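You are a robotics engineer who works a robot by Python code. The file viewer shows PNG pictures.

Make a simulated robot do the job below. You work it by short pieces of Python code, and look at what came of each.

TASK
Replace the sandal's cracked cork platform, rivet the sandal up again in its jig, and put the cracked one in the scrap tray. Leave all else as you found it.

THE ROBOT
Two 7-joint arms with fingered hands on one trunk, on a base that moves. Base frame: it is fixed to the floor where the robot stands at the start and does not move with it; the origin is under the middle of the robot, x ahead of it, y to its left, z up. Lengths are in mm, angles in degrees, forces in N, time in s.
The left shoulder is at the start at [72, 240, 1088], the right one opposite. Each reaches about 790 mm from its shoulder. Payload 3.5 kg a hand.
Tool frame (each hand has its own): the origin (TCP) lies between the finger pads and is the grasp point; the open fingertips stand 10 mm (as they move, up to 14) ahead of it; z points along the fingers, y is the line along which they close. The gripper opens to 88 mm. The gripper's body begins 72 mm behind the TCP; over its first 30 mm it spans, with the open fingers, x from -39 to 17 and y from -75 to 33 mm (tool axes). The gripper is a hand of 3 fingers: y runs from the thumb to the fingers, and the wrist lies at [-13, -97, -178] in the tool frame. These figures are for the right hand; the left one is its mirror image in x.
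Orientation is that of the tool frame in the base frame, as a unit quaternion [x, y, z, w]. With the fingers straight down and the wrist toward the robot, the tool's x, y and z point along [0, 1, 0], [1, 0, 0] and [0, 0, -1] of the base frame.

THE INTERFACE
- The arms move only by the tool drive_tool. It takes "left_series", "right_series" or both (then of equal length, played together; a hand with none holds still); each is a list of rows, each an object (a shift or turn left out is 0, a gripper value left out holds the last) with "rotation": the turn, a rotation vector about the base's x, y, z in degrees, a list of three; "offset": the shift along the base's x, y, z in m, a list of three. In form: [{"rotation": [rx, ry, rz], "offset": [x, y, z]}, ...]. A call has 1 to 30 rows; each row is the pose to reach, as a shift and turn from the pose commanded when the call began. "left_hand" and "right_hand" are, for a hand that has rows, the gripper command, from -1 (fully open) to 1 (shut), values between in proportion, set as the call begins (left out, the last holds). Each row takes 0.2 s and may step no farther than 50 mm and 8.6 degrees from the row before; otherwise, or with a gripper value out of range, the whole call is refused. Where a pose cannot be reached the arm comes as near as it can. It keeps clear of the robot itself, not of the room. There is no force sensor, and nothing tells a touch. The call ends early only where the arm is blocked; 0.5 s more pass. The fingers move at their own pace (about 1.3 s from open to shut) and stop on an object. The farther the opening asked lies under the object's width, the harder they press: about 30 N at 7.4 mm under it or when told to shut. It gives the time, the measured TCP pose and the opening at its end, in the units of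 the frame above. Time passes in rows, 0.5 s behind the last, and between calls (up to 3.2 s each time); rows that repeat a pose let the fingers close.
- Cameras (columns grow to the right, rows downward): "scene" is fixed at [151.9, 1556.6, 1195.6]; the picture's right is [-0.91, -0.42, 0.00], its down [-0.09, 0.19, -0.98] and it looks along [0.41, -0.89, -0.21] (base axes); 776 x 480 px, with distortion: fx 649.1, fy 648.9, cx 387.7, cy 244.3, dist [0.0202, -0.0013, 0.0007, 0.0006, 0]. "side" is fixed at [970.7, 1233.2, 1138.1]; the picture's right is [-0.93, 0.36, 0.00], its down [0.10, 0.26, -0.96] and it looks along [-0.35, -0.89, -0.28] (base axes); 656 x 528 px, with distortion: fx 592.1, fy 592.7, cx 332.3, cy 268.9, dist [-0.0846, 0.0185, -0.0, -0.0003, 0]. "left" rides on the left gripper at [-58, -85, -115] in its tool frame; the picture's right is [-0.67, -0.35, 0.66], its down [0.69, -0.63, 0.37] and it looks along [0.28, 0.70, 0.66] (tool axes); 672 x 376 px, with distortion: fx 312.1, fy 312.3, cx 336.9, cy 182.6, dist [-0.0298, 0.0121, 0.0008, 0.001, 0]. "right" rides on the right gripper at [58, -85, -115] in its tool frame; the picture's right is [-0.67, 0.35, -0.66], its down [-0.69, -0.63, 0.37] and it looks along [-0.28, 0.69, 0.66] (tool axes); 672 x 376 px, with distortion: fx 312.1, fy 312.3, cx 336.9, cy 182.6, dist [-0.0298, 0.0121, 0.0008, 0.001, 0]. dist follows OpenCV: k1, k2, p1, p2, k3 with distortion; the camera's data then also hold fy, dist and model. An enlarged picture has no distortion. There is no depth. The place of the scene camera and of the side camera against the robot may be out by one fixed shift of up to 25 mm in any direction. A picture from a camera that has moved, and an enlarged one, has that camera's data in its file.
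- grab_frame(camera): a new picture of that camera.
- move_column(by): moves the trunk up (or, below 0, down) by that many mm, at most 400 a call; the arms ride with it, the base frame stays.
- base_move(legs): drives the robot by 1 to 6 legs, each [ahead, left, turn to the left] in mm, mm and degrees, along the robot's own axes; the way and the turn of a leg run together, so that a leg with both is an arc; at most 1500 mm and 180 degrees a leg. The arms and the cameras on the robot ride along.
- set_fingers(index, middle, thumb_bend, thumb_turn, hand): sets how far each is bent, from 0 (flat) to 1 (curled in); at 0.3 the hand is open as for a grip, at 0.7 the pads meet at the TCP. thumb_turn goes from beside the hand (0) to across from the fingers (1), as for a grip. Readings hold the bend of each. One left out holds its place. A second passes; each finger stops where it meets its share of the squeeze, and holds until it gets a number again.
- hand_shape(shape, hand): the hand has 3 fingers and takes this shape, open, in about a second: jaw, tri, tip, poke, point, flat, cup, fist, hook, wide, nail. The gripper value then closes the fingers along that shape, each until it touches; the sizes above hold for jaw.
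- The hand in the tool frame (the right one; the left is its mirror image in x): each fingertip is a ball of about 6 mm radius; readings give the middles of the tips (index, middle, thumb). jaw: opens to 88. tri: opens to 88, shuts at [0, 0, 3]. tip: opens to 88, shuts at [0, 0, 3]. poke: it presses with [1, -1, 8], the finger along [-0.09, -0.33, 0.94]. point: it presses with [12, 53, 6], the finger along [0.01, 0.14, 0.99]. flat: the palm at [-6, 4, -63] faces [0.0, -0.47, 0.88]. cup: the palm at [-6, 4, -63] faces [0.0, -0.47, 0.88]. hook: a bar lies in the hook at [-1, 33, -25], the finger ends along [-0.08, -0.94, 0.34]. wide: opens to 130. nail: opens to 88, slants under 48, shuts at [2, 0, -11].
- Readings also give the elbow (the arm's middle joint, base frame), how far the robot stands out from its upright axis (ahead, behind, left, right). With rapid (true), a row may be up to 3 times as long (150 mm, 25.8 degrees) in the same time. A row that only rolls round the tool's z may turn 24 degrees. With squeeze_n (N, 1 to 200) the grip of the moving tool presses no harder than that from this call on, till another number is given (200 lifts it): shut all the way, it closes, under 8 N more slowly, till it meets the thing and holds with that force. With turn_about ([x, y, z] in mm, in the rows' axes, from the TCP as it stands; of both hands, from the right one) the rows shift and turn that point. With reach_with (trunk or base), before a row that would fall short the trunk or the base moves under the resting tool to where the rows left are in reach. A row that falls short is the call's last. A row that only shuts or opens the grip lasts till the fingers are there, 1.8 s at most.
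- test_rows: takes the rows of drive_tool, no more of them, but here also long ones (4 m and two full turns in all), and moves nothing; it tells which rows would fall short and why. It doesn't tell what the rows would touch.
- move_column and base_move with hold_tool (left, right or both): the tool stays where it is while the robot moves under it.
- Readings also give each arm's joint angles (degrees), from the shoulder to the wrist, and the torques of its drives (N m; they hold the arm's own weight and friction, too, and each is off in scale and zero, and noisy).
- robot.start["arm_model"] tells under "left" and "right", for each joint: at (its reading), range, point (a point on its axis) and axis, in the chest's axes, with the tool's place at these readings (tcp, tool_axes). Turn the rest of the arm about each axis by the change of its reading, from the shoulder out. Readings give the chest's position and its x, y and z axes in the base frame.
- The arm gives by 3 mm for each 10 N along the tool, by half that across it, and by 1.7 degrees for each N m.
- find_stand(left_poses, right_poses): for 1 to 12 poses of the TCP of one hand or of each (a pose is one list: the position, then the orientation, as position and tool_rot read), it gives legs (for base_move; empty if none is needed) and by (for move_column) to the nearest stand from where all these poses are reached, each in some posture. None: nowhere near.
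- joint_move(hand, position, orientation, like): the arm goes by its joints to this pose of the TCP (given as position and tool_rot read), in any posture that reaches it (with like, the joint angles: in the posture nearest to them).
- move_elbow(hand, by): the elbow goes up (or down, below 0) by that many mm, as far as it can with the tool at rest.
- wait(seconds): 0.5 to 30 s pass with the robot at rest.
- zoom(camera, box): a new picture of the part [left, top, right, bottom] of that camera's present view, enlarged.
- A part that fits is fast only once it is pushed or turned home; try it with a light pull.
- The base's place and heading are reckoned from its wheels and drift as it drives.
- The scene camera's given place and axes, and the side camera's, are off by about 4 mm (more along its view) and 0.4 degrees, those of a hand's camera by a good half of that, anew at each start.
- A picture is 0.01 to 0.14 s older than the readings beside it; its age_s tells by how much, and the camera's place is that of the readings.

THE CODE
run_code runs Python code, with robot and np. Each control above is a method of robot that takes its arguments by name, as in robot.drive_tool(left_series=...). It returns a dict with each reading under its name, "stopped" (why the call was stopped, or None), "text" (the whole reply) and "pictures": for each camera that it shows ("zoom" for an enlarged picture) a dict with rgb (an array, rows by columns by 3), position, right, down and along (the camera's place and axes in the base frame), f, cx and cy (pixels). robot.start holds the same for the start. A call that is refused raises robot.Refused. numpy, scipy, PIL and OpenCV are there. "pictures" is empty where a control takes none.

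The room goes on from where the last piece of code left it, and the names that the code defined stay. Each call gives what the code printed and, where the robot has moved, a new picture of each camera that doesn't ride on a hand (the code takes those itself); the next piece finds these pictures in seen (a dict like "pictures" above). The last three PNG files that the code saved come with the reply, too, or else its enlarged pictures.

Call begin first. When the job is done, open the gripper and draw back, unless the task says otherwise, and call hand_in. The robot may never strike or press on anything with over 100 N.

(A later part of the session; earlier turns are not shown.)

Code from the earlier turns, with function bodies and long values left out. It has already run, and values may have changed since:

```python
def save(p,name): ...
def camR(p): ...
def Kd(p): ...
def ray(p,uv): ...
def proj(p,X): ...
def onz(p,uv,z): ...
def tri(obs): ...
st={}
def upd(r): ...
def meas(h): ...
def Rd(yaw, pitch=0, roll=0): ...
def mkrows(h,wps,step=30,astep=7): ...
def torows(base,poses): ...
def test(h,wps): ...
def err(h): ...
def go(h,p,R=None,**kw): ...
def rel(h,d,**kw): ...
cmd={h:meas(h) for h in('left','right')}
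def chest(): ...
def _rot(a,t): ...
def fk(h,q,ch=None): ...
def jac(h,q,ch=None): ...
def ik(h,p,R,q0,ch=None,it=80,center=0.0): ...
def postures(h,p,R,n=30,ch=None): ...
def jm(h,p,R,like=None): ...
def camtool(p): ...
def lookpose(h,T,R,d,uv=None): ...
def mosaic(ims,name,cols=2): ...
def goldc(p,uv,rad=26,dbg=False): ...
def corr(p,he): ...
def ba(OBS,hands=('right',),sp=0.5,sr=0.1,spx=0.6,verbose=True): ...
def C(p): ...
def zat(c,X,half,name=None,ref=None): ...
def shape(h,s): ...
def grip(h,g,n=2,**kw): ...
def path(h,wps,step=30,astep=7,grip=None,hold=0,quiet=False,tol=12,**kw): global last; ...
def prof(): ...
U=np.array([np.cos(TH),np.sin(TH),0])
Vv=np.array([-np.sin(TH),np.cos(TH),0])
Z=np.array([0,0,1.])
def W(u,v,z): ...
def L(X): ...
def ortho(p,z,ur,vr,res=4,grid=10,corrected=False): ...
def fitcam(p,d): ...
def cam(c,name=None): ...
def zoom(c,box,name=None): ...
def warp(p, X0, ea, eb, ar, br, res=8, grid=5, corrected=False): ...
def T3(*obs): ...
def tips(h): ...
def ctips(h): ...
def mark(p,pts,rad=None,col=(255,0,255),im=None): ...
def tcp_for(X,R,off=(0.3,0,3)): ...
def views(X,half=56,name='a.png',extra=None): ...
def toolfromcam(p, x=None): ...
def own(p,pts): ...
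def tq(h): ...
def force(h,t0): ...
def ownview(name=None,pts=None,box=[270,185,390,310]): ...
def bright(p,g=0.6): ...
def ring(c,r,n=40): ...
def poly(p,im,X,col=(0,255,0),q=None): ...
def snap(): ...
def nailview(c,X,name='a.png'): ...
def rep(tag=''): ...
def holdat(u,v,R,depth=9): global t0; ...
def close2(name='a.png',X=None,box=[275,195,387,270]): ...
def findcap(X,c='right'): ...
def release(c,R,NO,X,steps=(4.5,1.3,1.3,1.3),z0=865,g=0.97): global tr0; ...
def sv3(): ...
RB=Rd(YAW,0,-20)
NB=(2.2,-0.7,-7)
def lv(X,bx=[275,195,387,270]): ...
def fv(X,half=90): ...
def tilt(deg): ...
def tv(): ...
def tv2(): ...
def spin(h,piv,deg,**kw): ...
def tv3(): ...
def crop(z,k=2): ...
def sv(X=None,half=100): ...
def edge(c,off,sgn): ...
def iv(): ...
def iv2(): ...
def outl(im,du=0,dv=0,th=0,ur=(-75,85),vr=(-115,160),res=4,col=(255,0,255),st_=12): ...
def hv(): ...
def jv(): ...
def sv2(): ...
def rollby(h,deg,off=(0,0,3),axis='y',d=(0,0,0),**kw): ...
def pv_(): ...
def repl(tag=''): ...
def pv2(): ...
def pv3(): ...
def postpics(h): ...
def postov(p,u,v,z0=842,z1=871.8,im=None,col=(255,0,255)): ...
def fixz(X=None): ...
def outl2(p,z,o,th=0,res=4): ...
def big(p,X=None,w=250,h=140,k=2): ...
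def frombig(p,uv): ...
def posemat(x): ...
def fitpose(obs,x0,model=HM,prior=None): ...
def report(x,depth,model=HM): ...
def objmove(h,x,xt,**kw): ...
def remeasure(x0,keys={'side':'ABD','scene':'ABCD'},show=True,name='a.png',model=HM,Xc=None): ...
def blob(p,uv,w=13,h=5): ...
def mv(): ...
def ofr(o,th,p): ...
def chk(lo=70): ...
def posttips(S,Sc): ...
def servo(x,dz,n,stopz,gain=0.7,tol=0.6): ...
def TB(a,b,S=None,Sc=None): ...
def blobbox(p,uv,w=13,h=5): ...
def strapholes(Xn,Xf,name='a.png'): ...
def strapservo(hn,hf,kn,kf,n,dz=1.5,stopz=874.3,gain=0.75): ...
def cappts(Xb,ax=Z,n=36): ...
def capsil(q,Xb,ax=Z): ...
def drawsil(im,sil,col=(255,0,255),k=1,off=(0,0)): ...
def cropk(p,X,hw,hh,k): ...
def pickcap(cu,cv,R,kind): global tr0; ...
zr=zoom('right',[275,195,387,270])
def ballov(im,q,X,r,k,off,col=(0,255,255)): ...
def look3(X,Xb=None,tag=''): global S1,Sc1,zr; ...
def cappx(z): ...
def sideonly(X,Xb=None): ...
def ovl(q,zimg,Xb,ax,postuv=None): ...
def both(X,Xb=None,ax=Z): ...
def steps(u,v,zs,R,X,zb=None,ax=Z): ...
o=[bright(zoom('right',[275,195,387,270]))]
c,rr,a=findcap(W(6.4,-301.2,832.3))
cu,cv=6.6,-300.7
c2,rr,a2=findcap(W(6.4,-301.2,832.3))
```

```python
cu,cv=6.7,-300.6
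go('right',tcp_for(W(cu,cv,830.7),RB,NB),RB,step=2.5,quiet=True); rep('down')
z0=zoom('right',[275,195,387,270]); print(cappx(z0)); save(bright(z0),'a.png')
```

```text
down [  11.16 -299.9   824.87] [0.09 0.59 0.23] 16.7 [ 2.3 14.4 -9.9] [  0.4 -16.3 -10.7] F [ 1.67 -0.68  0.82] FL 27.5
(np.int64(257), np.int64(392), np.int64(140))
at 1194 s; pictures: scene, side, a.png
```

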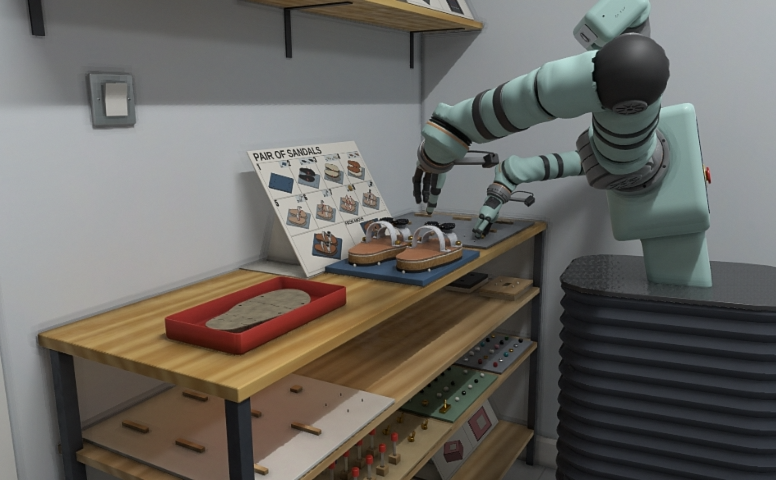

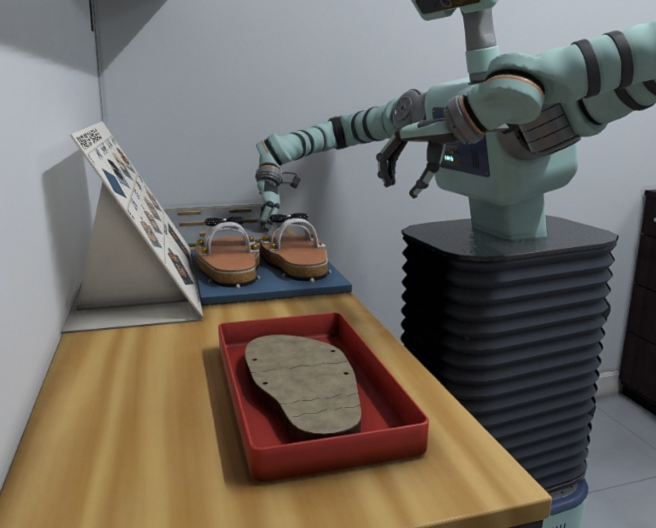

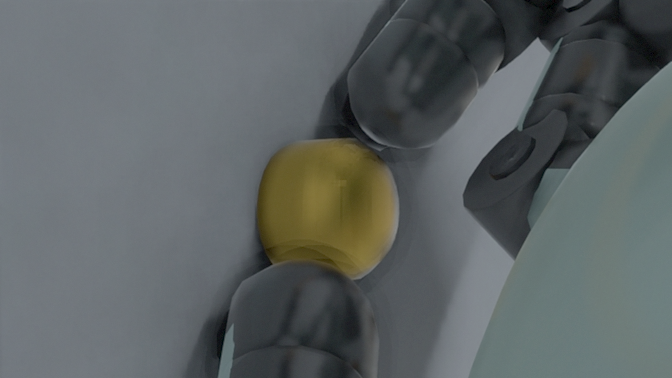

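```python
cu,cv=6.0,-300.0
go('right',tcp_for(W(cu,cv,832.3),RB,NB),RB,step=1,quiet=True)
go('right',tcp_for(W(cu,cv,830.2),RB,NB),RB,step=1,quiet=True); rep('down')
o=[bright(zoom('right',[275,195,387,270]))]
grip('right',0.9,n=4,squeeze_n=3); rep('pinch'); o+=[bright(zoom('right',[275,195,387,270]))]
rel('right',[0,0,2],step=1,quiet=True); rel('right',[0,0,2],step=1,quiet=True); rep('up4')
grip('right',0.9,n=2,squeeze_n=5); o+=[bright(zoom('right',[275,195,387,270]))]
rel('right',[0,0,9],step=1.5,quiet=True); rep('up13'); o+=[bright(zoom('right',[275,195,387,270]))]
mosaic(o,'a.png')
```

```text
down [  10.46 -299.3   824.37] [-0.07  0.93  1.33] 16.8 [  1.4  15.7 -10.2] [  2.1 -16.9 -11.5] F [0.54 0.35 2.21] FL 26.9
right grip 0.9 w 10.3 [[2.8, 9.5, -10.4], [-6.7, -3.0, -43.9], [1.4, -11.6, -11.7]] [0.74, 0.96, 0.5, 1.0]
pinch [  10.46 -299.3   824.37] [-0.37  0.83  0.83] 10.3 [  2.8   9.5 -10.4] [  1.4 -11.6 -11.7] F [ 0.86  0.73 -0.22] FL 27.1
up4 [  10.46 -299.3   828.37] [-0.87 -1.37  1.23] 10.0 [  2.8   9.2 -10.8] [  1.4 -11.6 -11.7] F [ 0.39  0.59 -0.88] FL 27.0
right grip 0.9 w 9.1 [[2.8, 9.2, -10.8], [-6.7, -3.0, -43.9], [1.2, -12.3, -12.2]] [0.74, 0.97, 0.5, 1.0]
up13 [  10.46 -299.3   837.37] [1.03 1.13 0.63] 9.1 [  2.8   9.2 -10.8] [  1.2 -12.3 -12.2] F [ 0.79  0.82 -0.95] FL 25.8
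at 1200 s; pictures: scene, side, a.png
```

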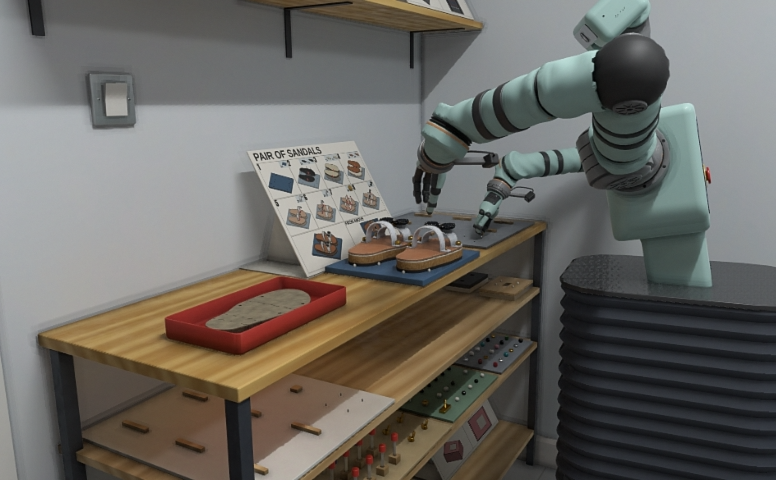

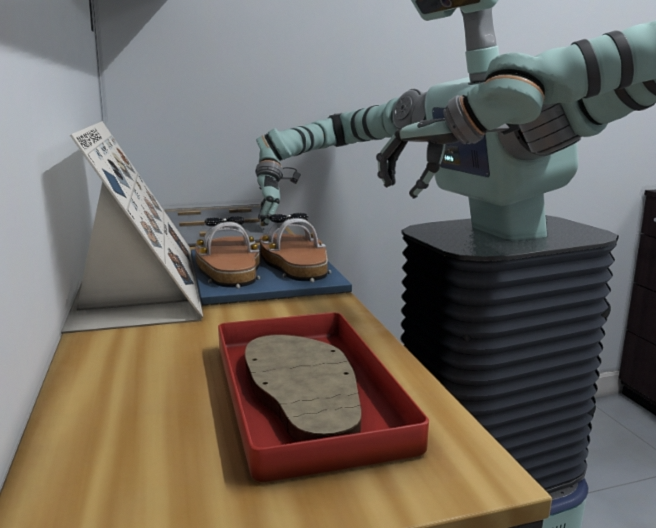

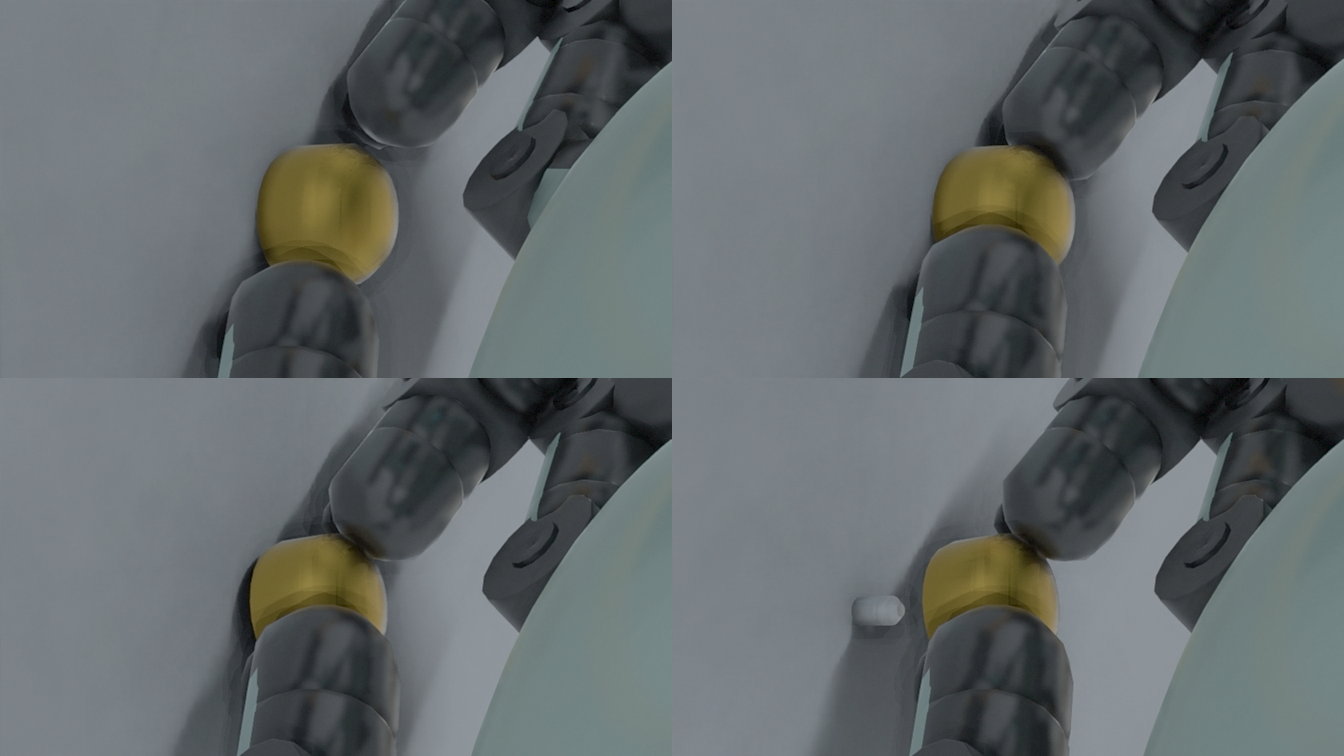

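```python
z0=zoom('right',[275,195,387,270]); print(cappx(z0))
p0=cmd['right'][0].copy()
go('right',p0+25*U+2*Z,RB,step=12,quiet=True); go('right',p0+25*U+25*Vv+2*Z,RB,step=12,quiet=True); rep()
z1=zoom('right',[275,195,387,270]); print(cappx(z1))
upd(robot.wait(seconds=5))
go('right',p0+8*Z+25*Vv,RB,step=12,quiet=True); rep()
z2=zoom('right',[275,195,387,270]); print(cappx(z2))
Xb=cmd['right'][0]+(-4.5*U-0.7*Vv+1.5*Z)
o=[]
for c_,hf in (('side',54),('scene',64)):
    q=zat(c_,Xb,hf); im,off=cropk(q,Xb+4*Z,55,31,6); o.append(drawsil(bright(im,0.85),capsil(C(q),Xb),k=6,off=off))
mosaic([bright(z0),bright(z2)]+o,'a.png')
```

```text
(np.int64(251), np.int64(381), np.int64(159))
 [  35.46 -274.3   839.37] [1.28 0.59 0.33] 9.1 [  2.8   9.2 -10.8] [  1.2 -12.3 -12.2] F [-0.67 -1.05 -0.81] FL 25.3
(np.int64(250), np.int64(381), np.int64(158))
 [  10.46 -274.3   845.37] [-0.73  1.24 -0.07] 8.1 [  2.1   9.3 -10.2] [  2.7 -11.3 -12. ] F [-1.04 -1.11 -0.12] FL 26.8
(np.int64(241), np.int64(374), np.int64(157))
at 1208 s; pictures: scene, side, a.png
```

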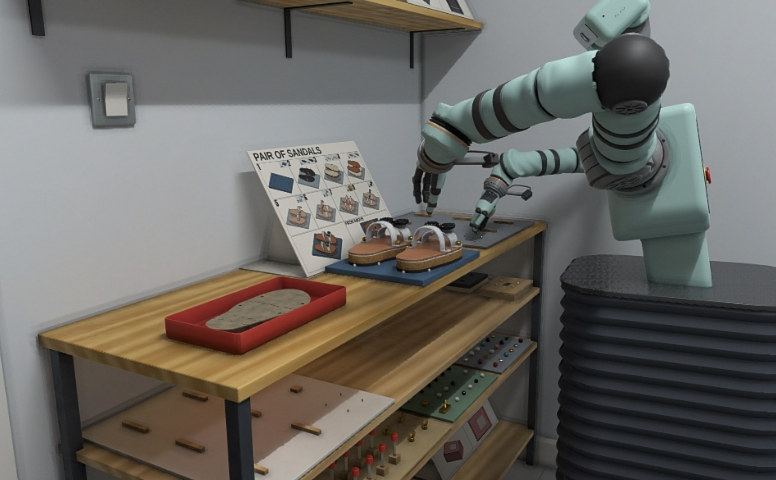

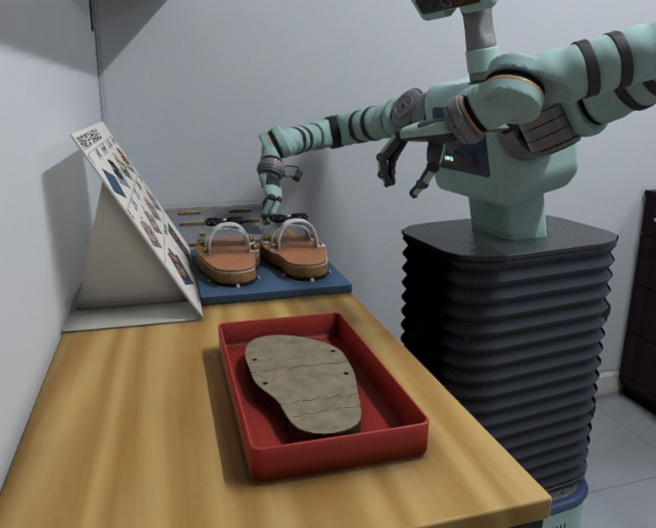

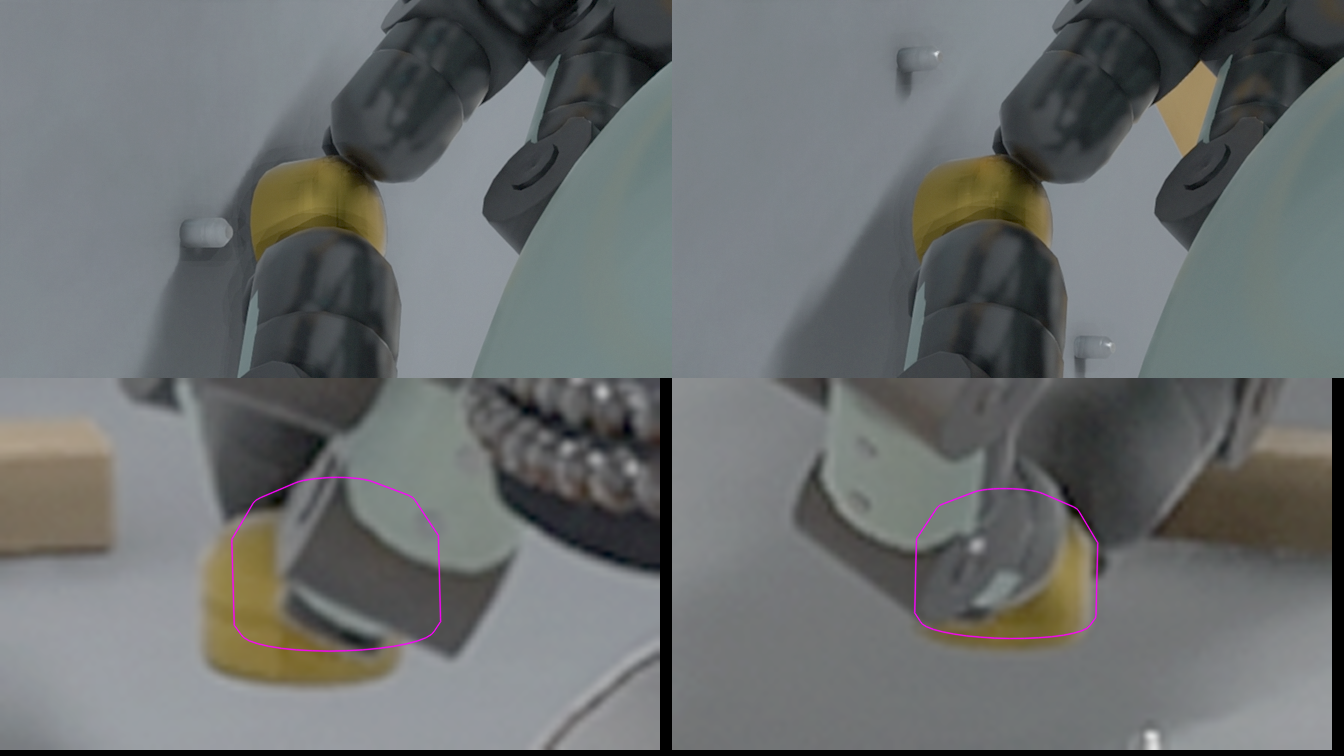

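```python
o=[]
go('right',W(85,-276,833),RB,step=12,quiet=True); rep()
z_=zoom('right',[275,195,387,270]); print(cappx(z_)); o.append(bright(z_))
for k in range(3):
    go('right',W(30,-276,833),RB,step=15,quiet=True); go('right',W(85,-276,833),RB,step=15,quiet=True); upd(robot.wait(seconds=2)); rep()
    z_=zoom('right',[275,195,387,270]); print(cappx(z_)); o.append(bright(z_))
mosaic(o,'a.png')
```

```text
[  85. -276.  833.] [0.83 1.34 0.7 ] 8.6 [  3.2   8.9 -11.2] [  1.6 -12.2 -12.4] F [-1.25 -1.31 -2.17] FL 24.8
(np.int64(240), np.int64(373), np.int64(159))
 [  85. -276.  833.] [1.03 0.94 0.  ] 8.3 [  3.2   8.9 -11.2] [  2.2 -12.1 -10.6] F [-2.79 -2.37 -1.63] FL 26.5
(np.int64(232), np.int64(368), np.int64(159))
 [  85. -276.  833.] [-0.27  0.54  0.5 ] 7.0 [ 3.2  8.7 -9.7] [  2.2 -12.1 -10.6] F [-2.97 -2.37 -1.45] FL 26.0
(np.int64(230), np.int64(366), np.int64(158))
 [  85. -276.  833.] [1.23 2.44 0.3 ] 7.0 [ 3.2  8.7 -9.7] [  2.2 -12.1 -10.6] F [-2.67 -2.3  -1.41] FL 25.4
(np.int64(230), np.int64(365), np.int64(158))
at 1223 s; pictures: scene, side, a.png
```

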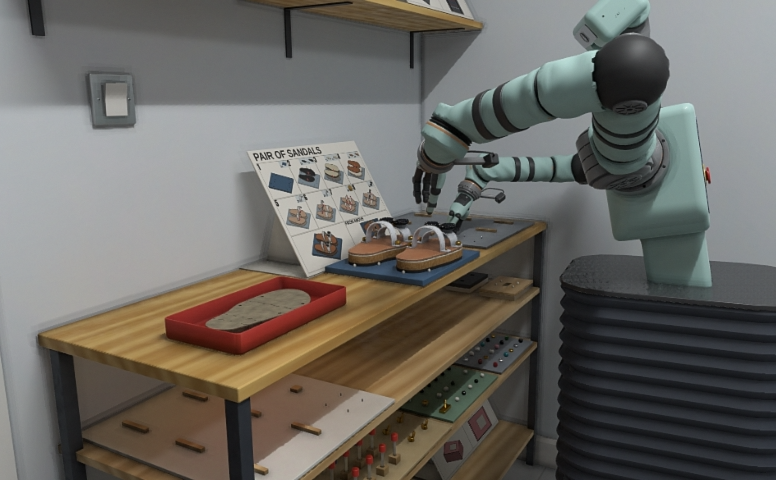

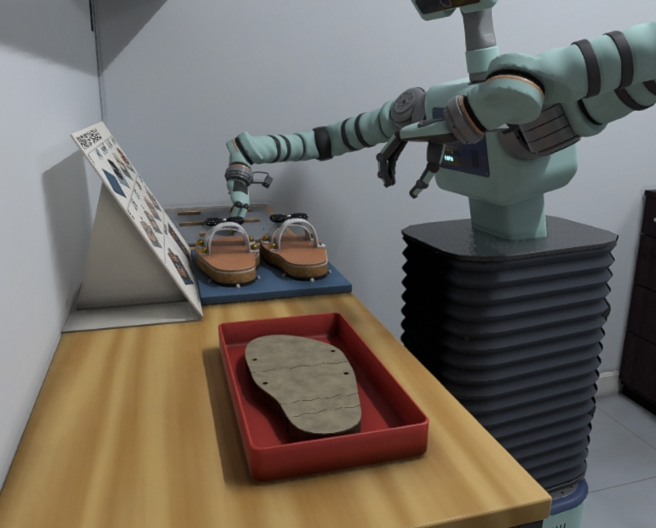

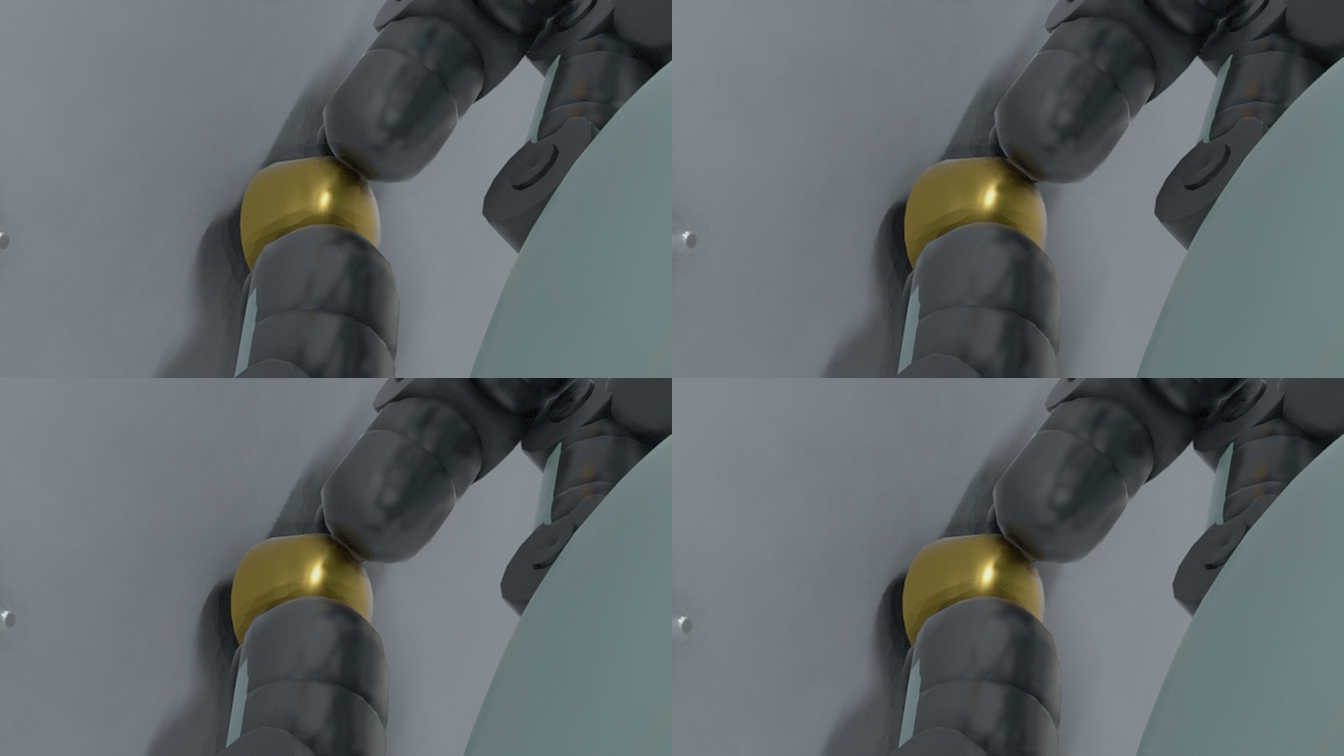

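```python
go('right',W(12,-276,840),RB,step=12,quiet=True); rep()
z2=zoom('right',[275,195,387,270]); print(cappx(z2))
Xb=cmd['right'][0]+(-4.5*U-0.7*Vv+1.5*Z)
o=[]
for c_,hf in (('side',54),('scene',64)):
    q=zat(c_,Xb,hf); im,off=cropk(q,Xb+4*Z,55,40,6); o.append(drawsil(bright(im,0.85),capsil(C(q),Xb),k=6,off=off))
mosaic(o+[bright(z2)],'a.png')
```

```text
[  12. -276.  840.] [-0.3   1.67  0.  ] 6.6 [ 3.   8.1 -9.6] [  1.9 -11.6 -11. ] F [-2.32 -2.16  0.88] FL 27.0
(np.int64(232), np.int64(367), np.int64(166))
at 1225 s; pictures: scene, side, a.png
```

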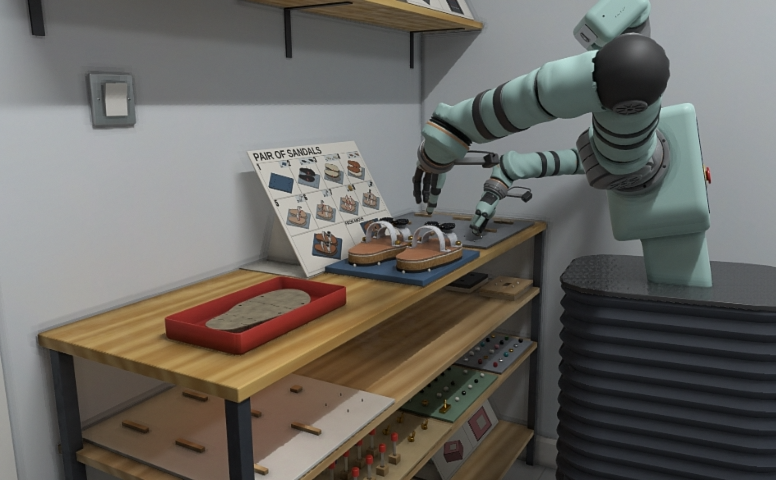

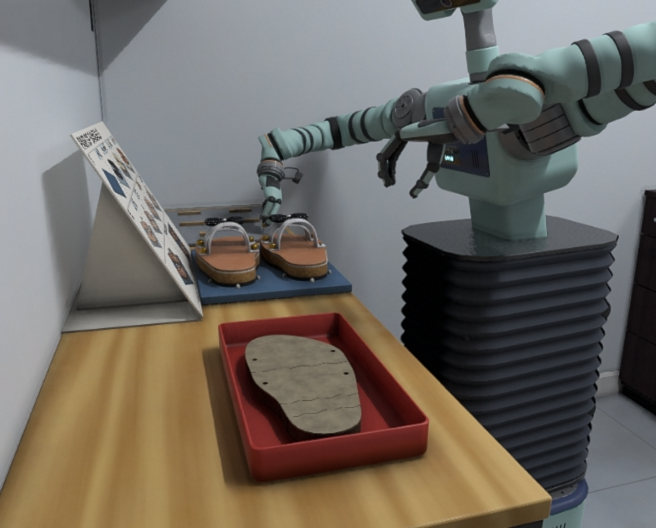

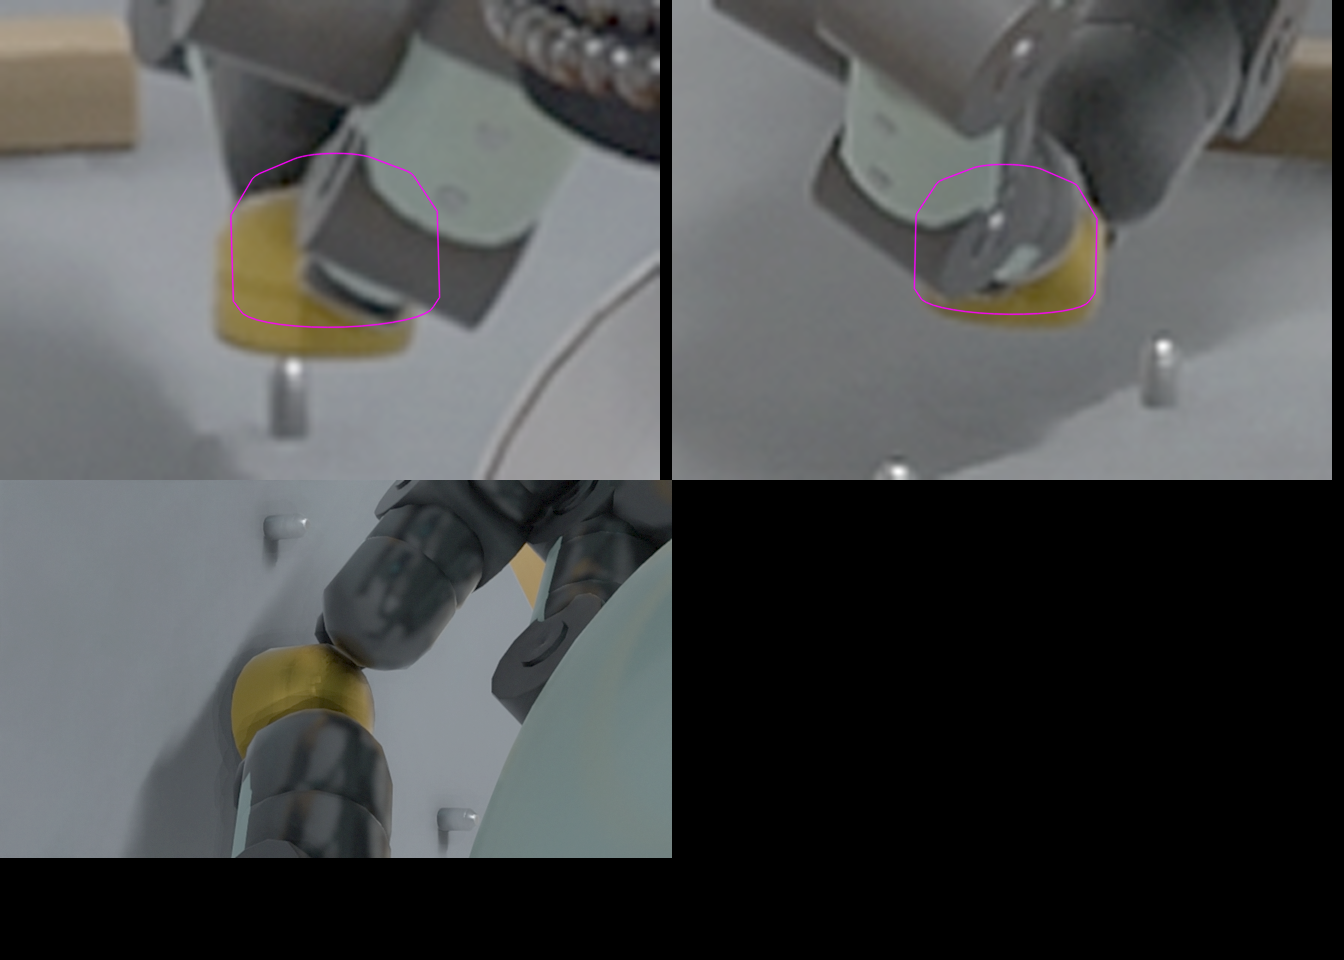

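```python
o=[]
go('right',W(85,-276,835),RB,step=12,quiet=True); rep()
z_=zoom('right',[275,195,387,270]); print(cappx(z_)); o.append(bright(z_))
for k in range(3):
    go('right',W(30,-276,835),RB,step=15,quiet=True); go('right',W(60,-276,850),RB,step=10,quiet=True); go('right',W(85,-276,835),RB,step=15,quiet=True); upd(robot.wait(seconds=3)); rep()
    z_=zoom('right',[275,195,387,270]); print(cappx(z_)); o.append(bright(z_))
mosaic(o,'a.png')
```

```text
[  85. -276.  835.] [0.63 1.54 1.4 ] 6.6 [ 3.   8.1 -9.6] [  1.9 -11.6 -11. ] F [-1.45 -1.46 -2.26] FL 23.7
(np.int64(230), np.int64(367), np.int64(166))
 [  85. -276.  835.] [ 0.23 -0.56 -1.5 ] 7.1 [  2.7   8.8 -10. ] [  2.6 -12.2 -10.8] F [-3.22 -2.56 -1.35] FL 25.8
(np.int64(232), np.int64(367), np.int64(159))
 [  85. -276.  835.] [ 0.93  0.74 -0.2 ] 7.0 [  2.5   8.5 -10.7] [  2.6 -12.2 -10.8] F [-3.03 -2.35 -1.46] FL 25.3
(np.int64(230), np.int64(366), np.int64(163))
 [  85. -276.  835.] [ 0.23 -0.06 -0.8 ] 6.3 [ 3.6  8.4 -9.6] [  2.1 -11.5 -11.7] F [-2.93 -2.4  -1.28] FL 25.5
(np.int64(227), np.int64(364), np.int64(166))
at 1246 s; pictures: scene, side, a.png
```

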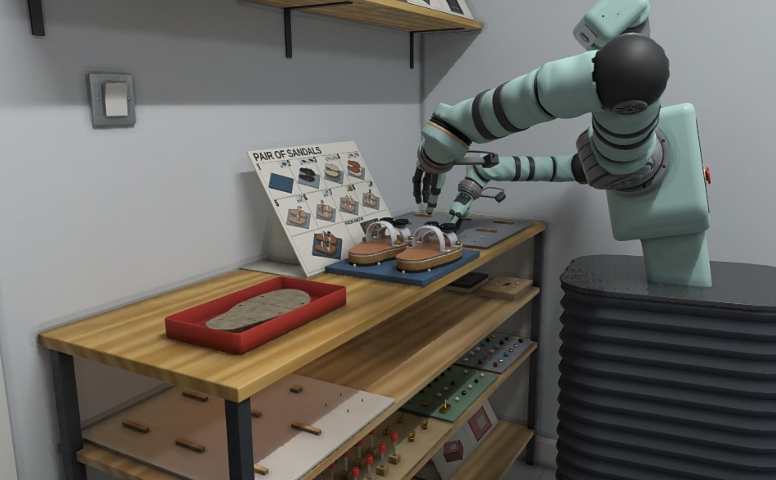

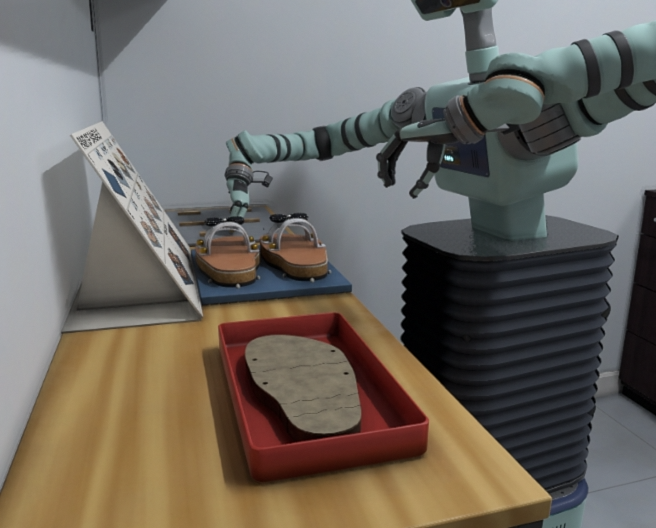

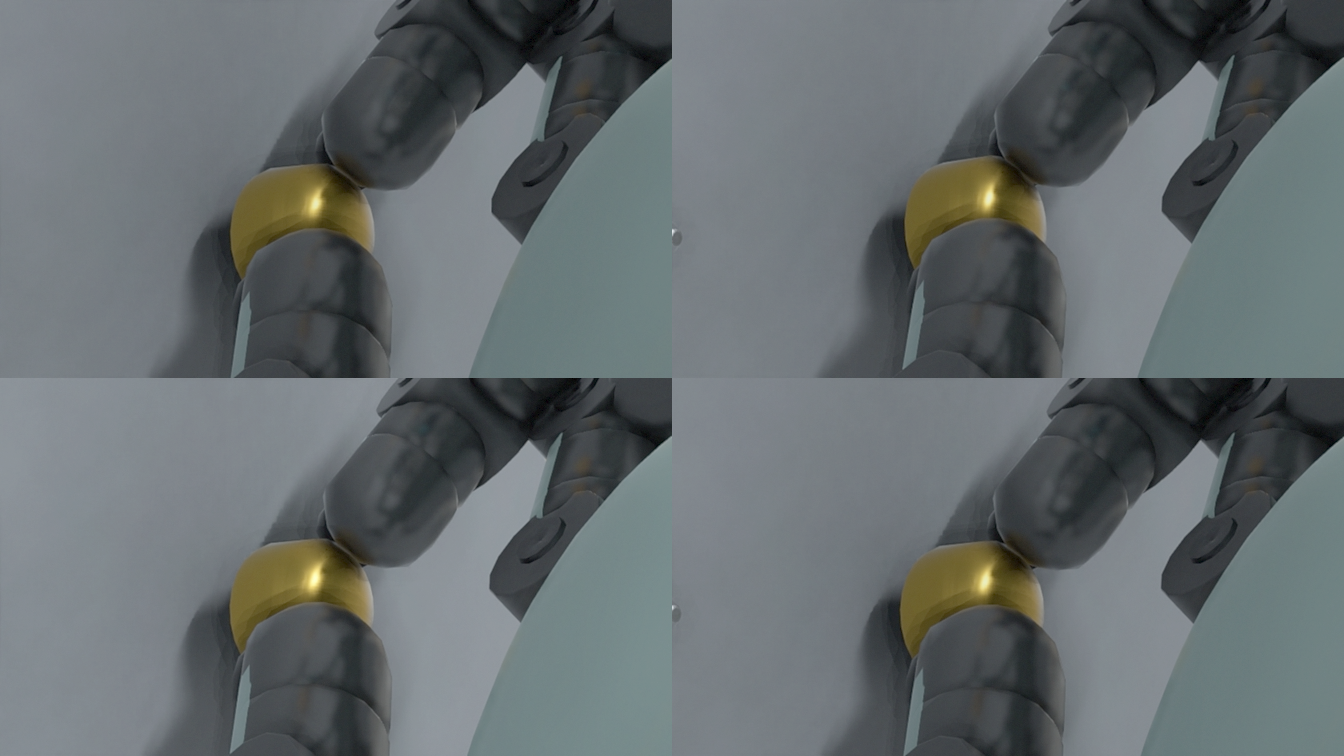

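```python
tr0=tq('right'); o=[]
for z in (829,827.3,825.6):
    go('right',W(85,-276,z),RB,step=1,quiet=True); rep(); z_=zoom('right',[275,195,387,270]); print(cappx(z_)); o.append(bright(z_))
go('right',W(85,-276,835),RB,step=2,quiet=True); rep(); z_=zoom('right',[275,195,387,270]); print(cappx(z_)); o.append(bright(z_))
mosaic(o,'a.png')
```

```text
[  85. -276.  829.] [0.33 0.14 0.5 ] 6.3 [ 3.6  8.4 -9.6] [  0.5 -12.2 -10.6] F [1.6  0.16 0.92] FL 26.5
(np.int64(231), np.int64(364), np.int64(165))
 [  85.  -276.   827.3] [0.33 0.04 2.  ] 6.8 [  2.7   8.3 -11.2] [  0.5 -12.2 -10.6] F [-0.05 -0.46  3.48] FL 26.7
(np.int64(232), np.int64(365), np.int64(164))
 [  85.  -276.   825.6] [0.13 0.84 3.8 ] 7.9 [  2.7   8.3 -11.2] [  0.5 -12.2 -10.6] F [ 0.43 -0.92  6.98] FL 27.1
(np.int64(235), np.int64(368), np.int64(162))
 [  85. -276.  835.] [ 0.13 -0.06  0.1 ] 6.9 [  2.7   8.8 -12. ] [  2.2 -11.7 -11.7] F [ 0.33  0.29 -0.65] FL 26.8
(np.int64(228), np.int64(364), np.int64(161))
at 1250 s; pictures: scene, side, a.png
```

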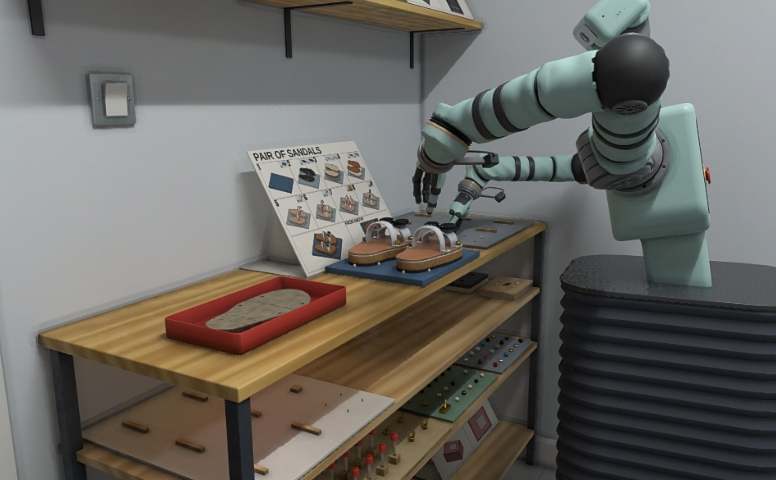

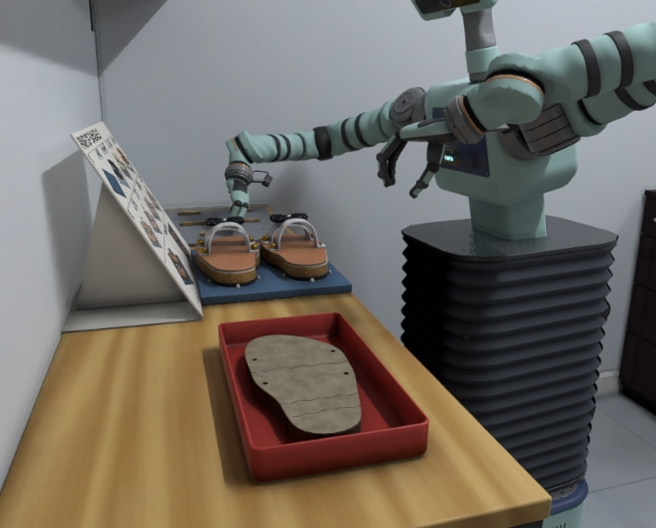

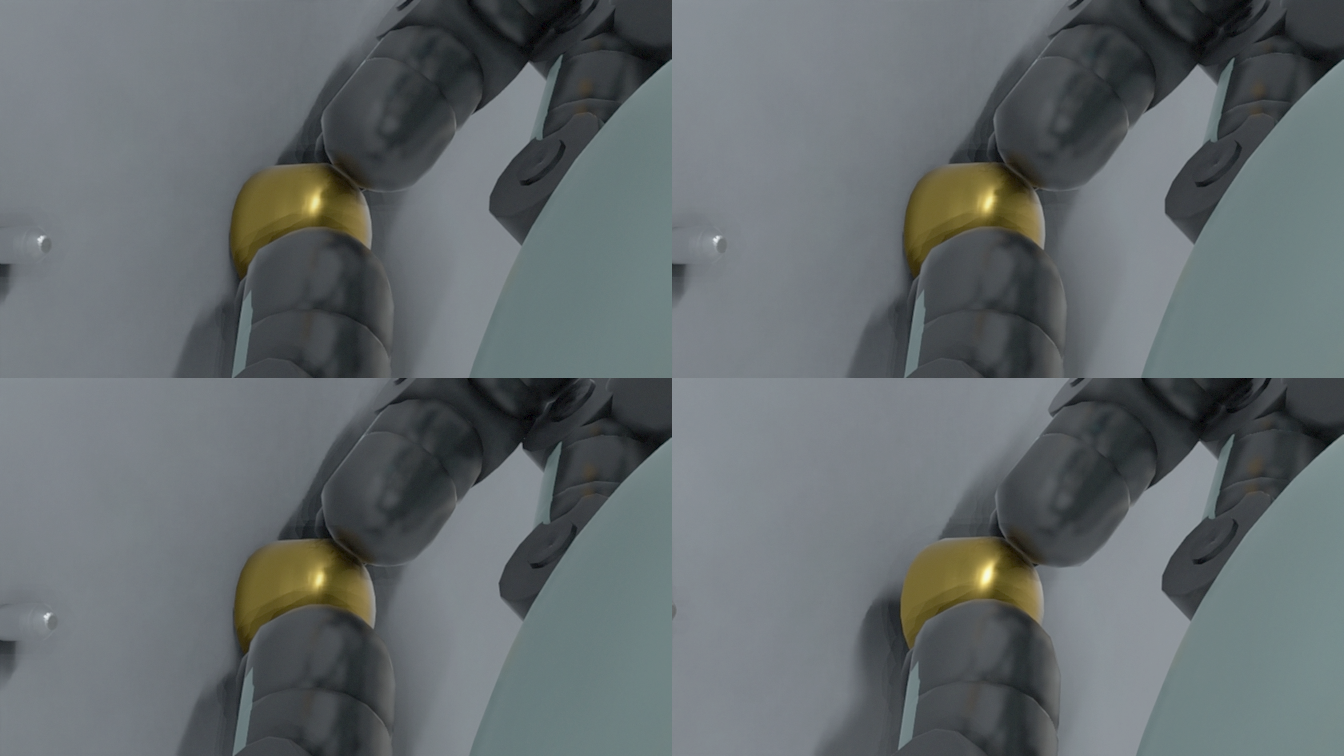

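```python
go('right',W(60,-250,935),RB,step=12,quiet=True)
go('right',W(0,-90,935),RB,step=17,quiet=True); rep()
go('right',W(-25,30.4,935),RB,step=17,quiet=True)
go('right',W(-45,30.4,920),RB,step=8,quiet=True); rep()
go('right',W(-45,30.4,897),RB,step=6,quiet=True); tr0=tq('right')
go('right',W(-43,30.4,882),RB,step=3,quiet=True); rep('above A'); print(L(meas('right')[0]))
look3(W(-44.3,28.8,878),W(-44.3,28.8,881))
```

```text
[  0. -90. 935.] [0.74 0.47 0.3 ] 7.1 [ 2.8  8.7 -9.1] [  0.9 -11.7 -11.6] F [ -6.23 -10.48   3.13] FL 26.0
 [-45.   30.4 920. ] [0.81 1.57 0.4 ] 7.1 [ 2.8  8.7 -9.1] [  1.2 -11.7 -10.8] F [ -4.41 -17.82   3.62] FL 26.1
above A [-43.   30.4 882. ] [-0.38  1.96  0.1 ] 7.1 [ 2.8  8.7 -9.1] [  1.2 -11.7 -10.8] F [-0.52 -2.46  0.58] FL 25.8
[-43.56  32.31 882.1 ]
at 1261 s; pictures: scene, side, b.png, a.png
```

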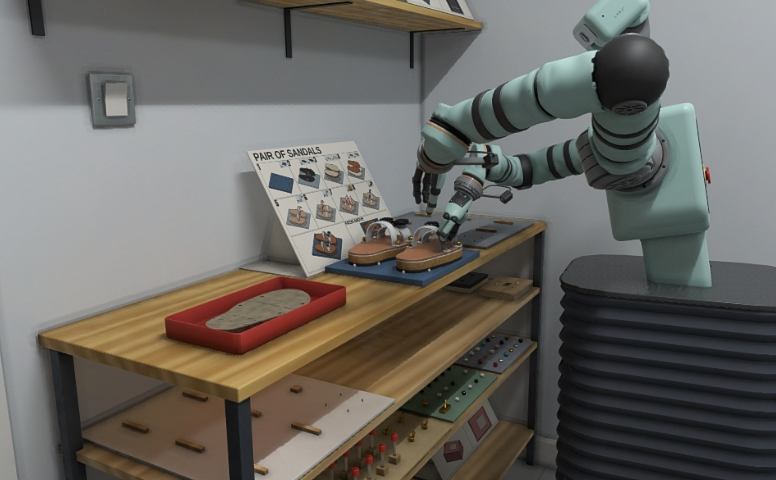

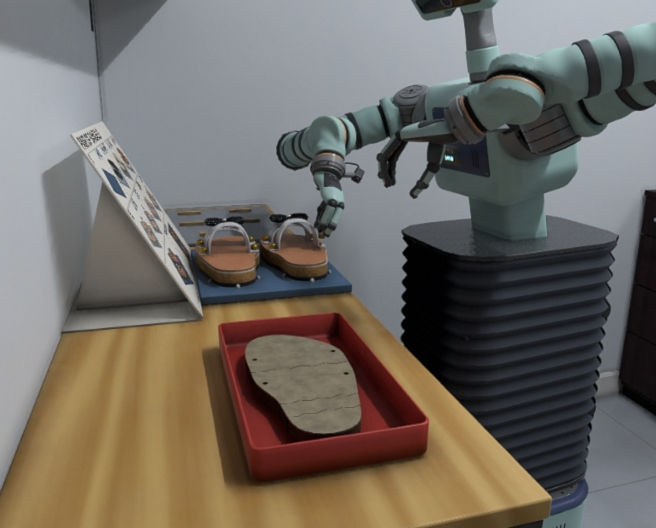

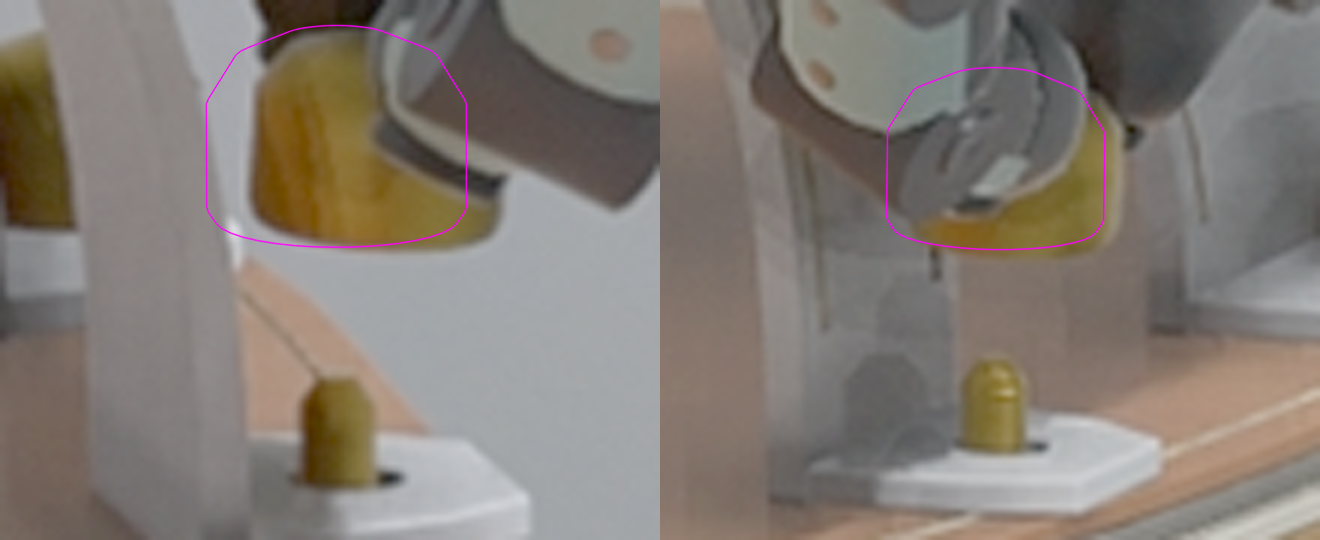

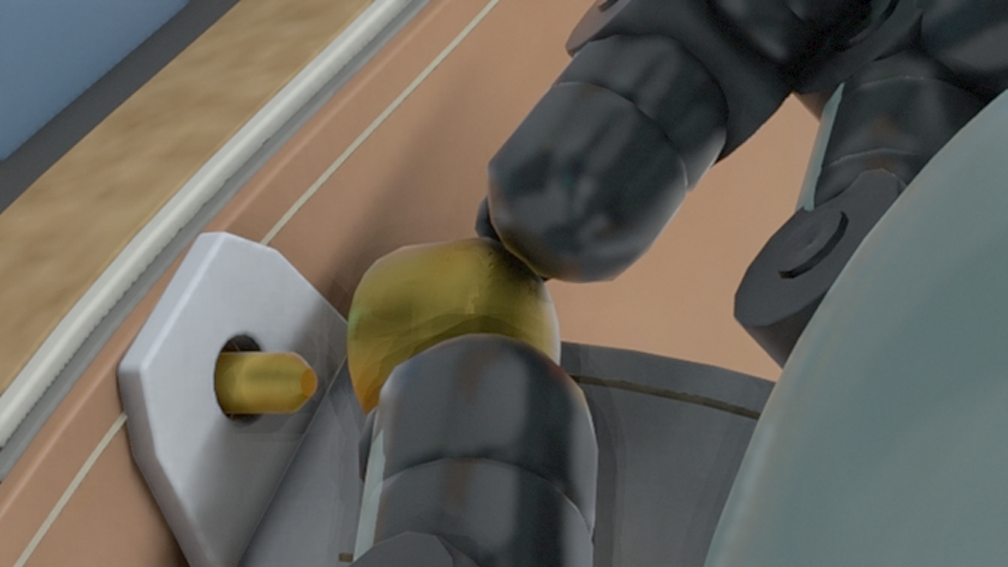

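```python
go('right',W(-41.3,29.7,878.5),RB,step=1,quiet=True); tr0=tq('right')
steps(-41.3,29.7,(877.2,875.8),RB,W(-44.3,28.8,875),-1.2,Z)
```

```text
[-41.3  29.7 877.2] [1.1  1.11 1.1 ] 7.1 [ 2.8  8.7 -9.1] [  1.2 -11.7 -10.8] F [-0.2  -0.22  0.19] FL 26.3
 [-41.3  29.7 875.8] [-0.7   0.31 -0.1 ] 7.1 [ 2.8  8.7 -9.1] [  1.2 -11.7 -10.8] F [ 0.08 -0.29  0.33] FL 26.5
at 1264 s; pictures: scene, side, a.png
```

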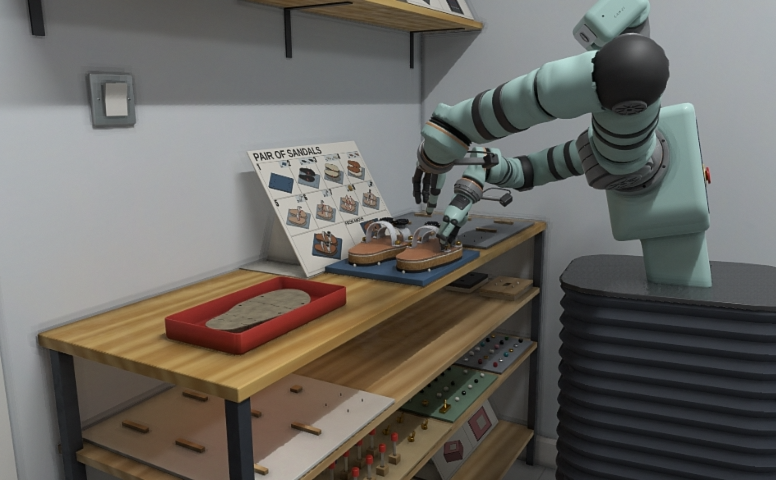

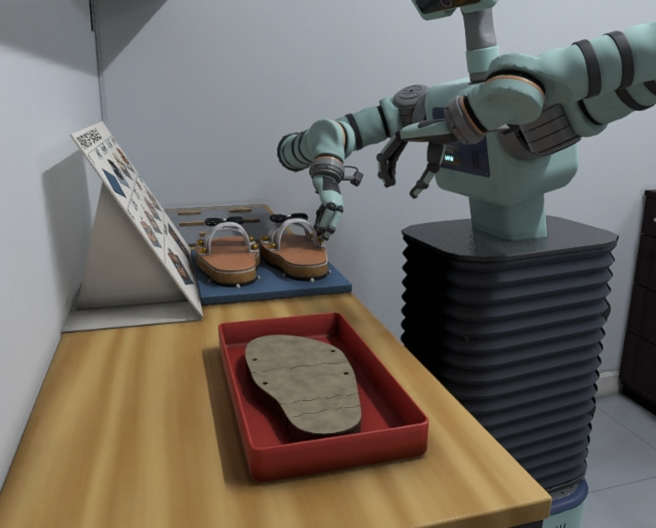

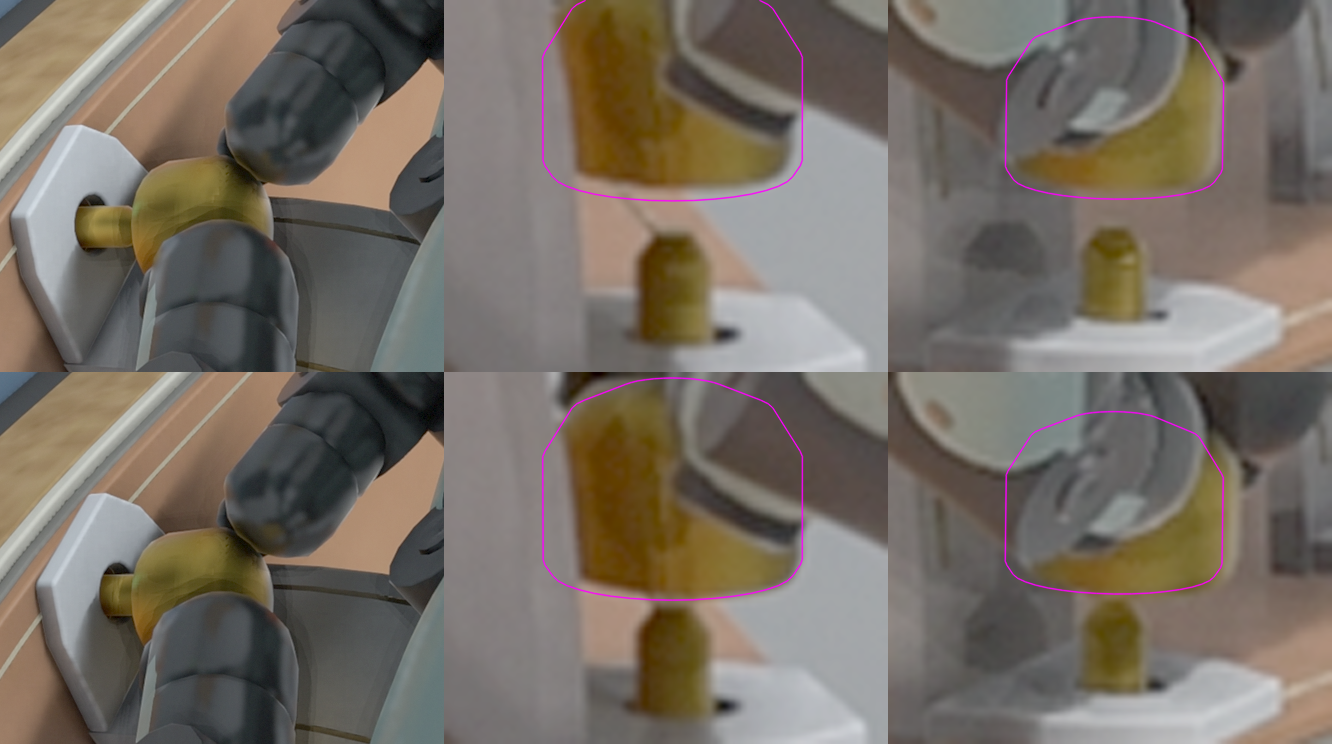

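```python
steps(-41.3,30.3,(874.5,873.2,871.9),RB,W(-44.3,28.8,875),-1.2,Z)
```

```text
[-41.3  30.3 874.5] [-0.86 -1.08  0.3 ] 7.1 [ 2.8  8.7 -9.1] [  1.2 -11.7 -10.8] F [-0.11 -1.32  0.33] FL 26.3
 [-41.3  30.3 873.2] [-0.06 -1.38  0.5 ] 7.1 [ 2.8  8.7 -9.1] [  1.2 -11.7 -10.8] F [ 0.03 -0.01  0.16] FL 26.0
 [-41.3  30.3 871.9] [1.04 0.42 1.  ] 7.2 [ 2.8  8.7 -9.1] [  0.6 -11.3 -10.9] F [0.77 1.28 0.36] FL 25.4
at 1266 s; pictures: scene, side, a.png
```

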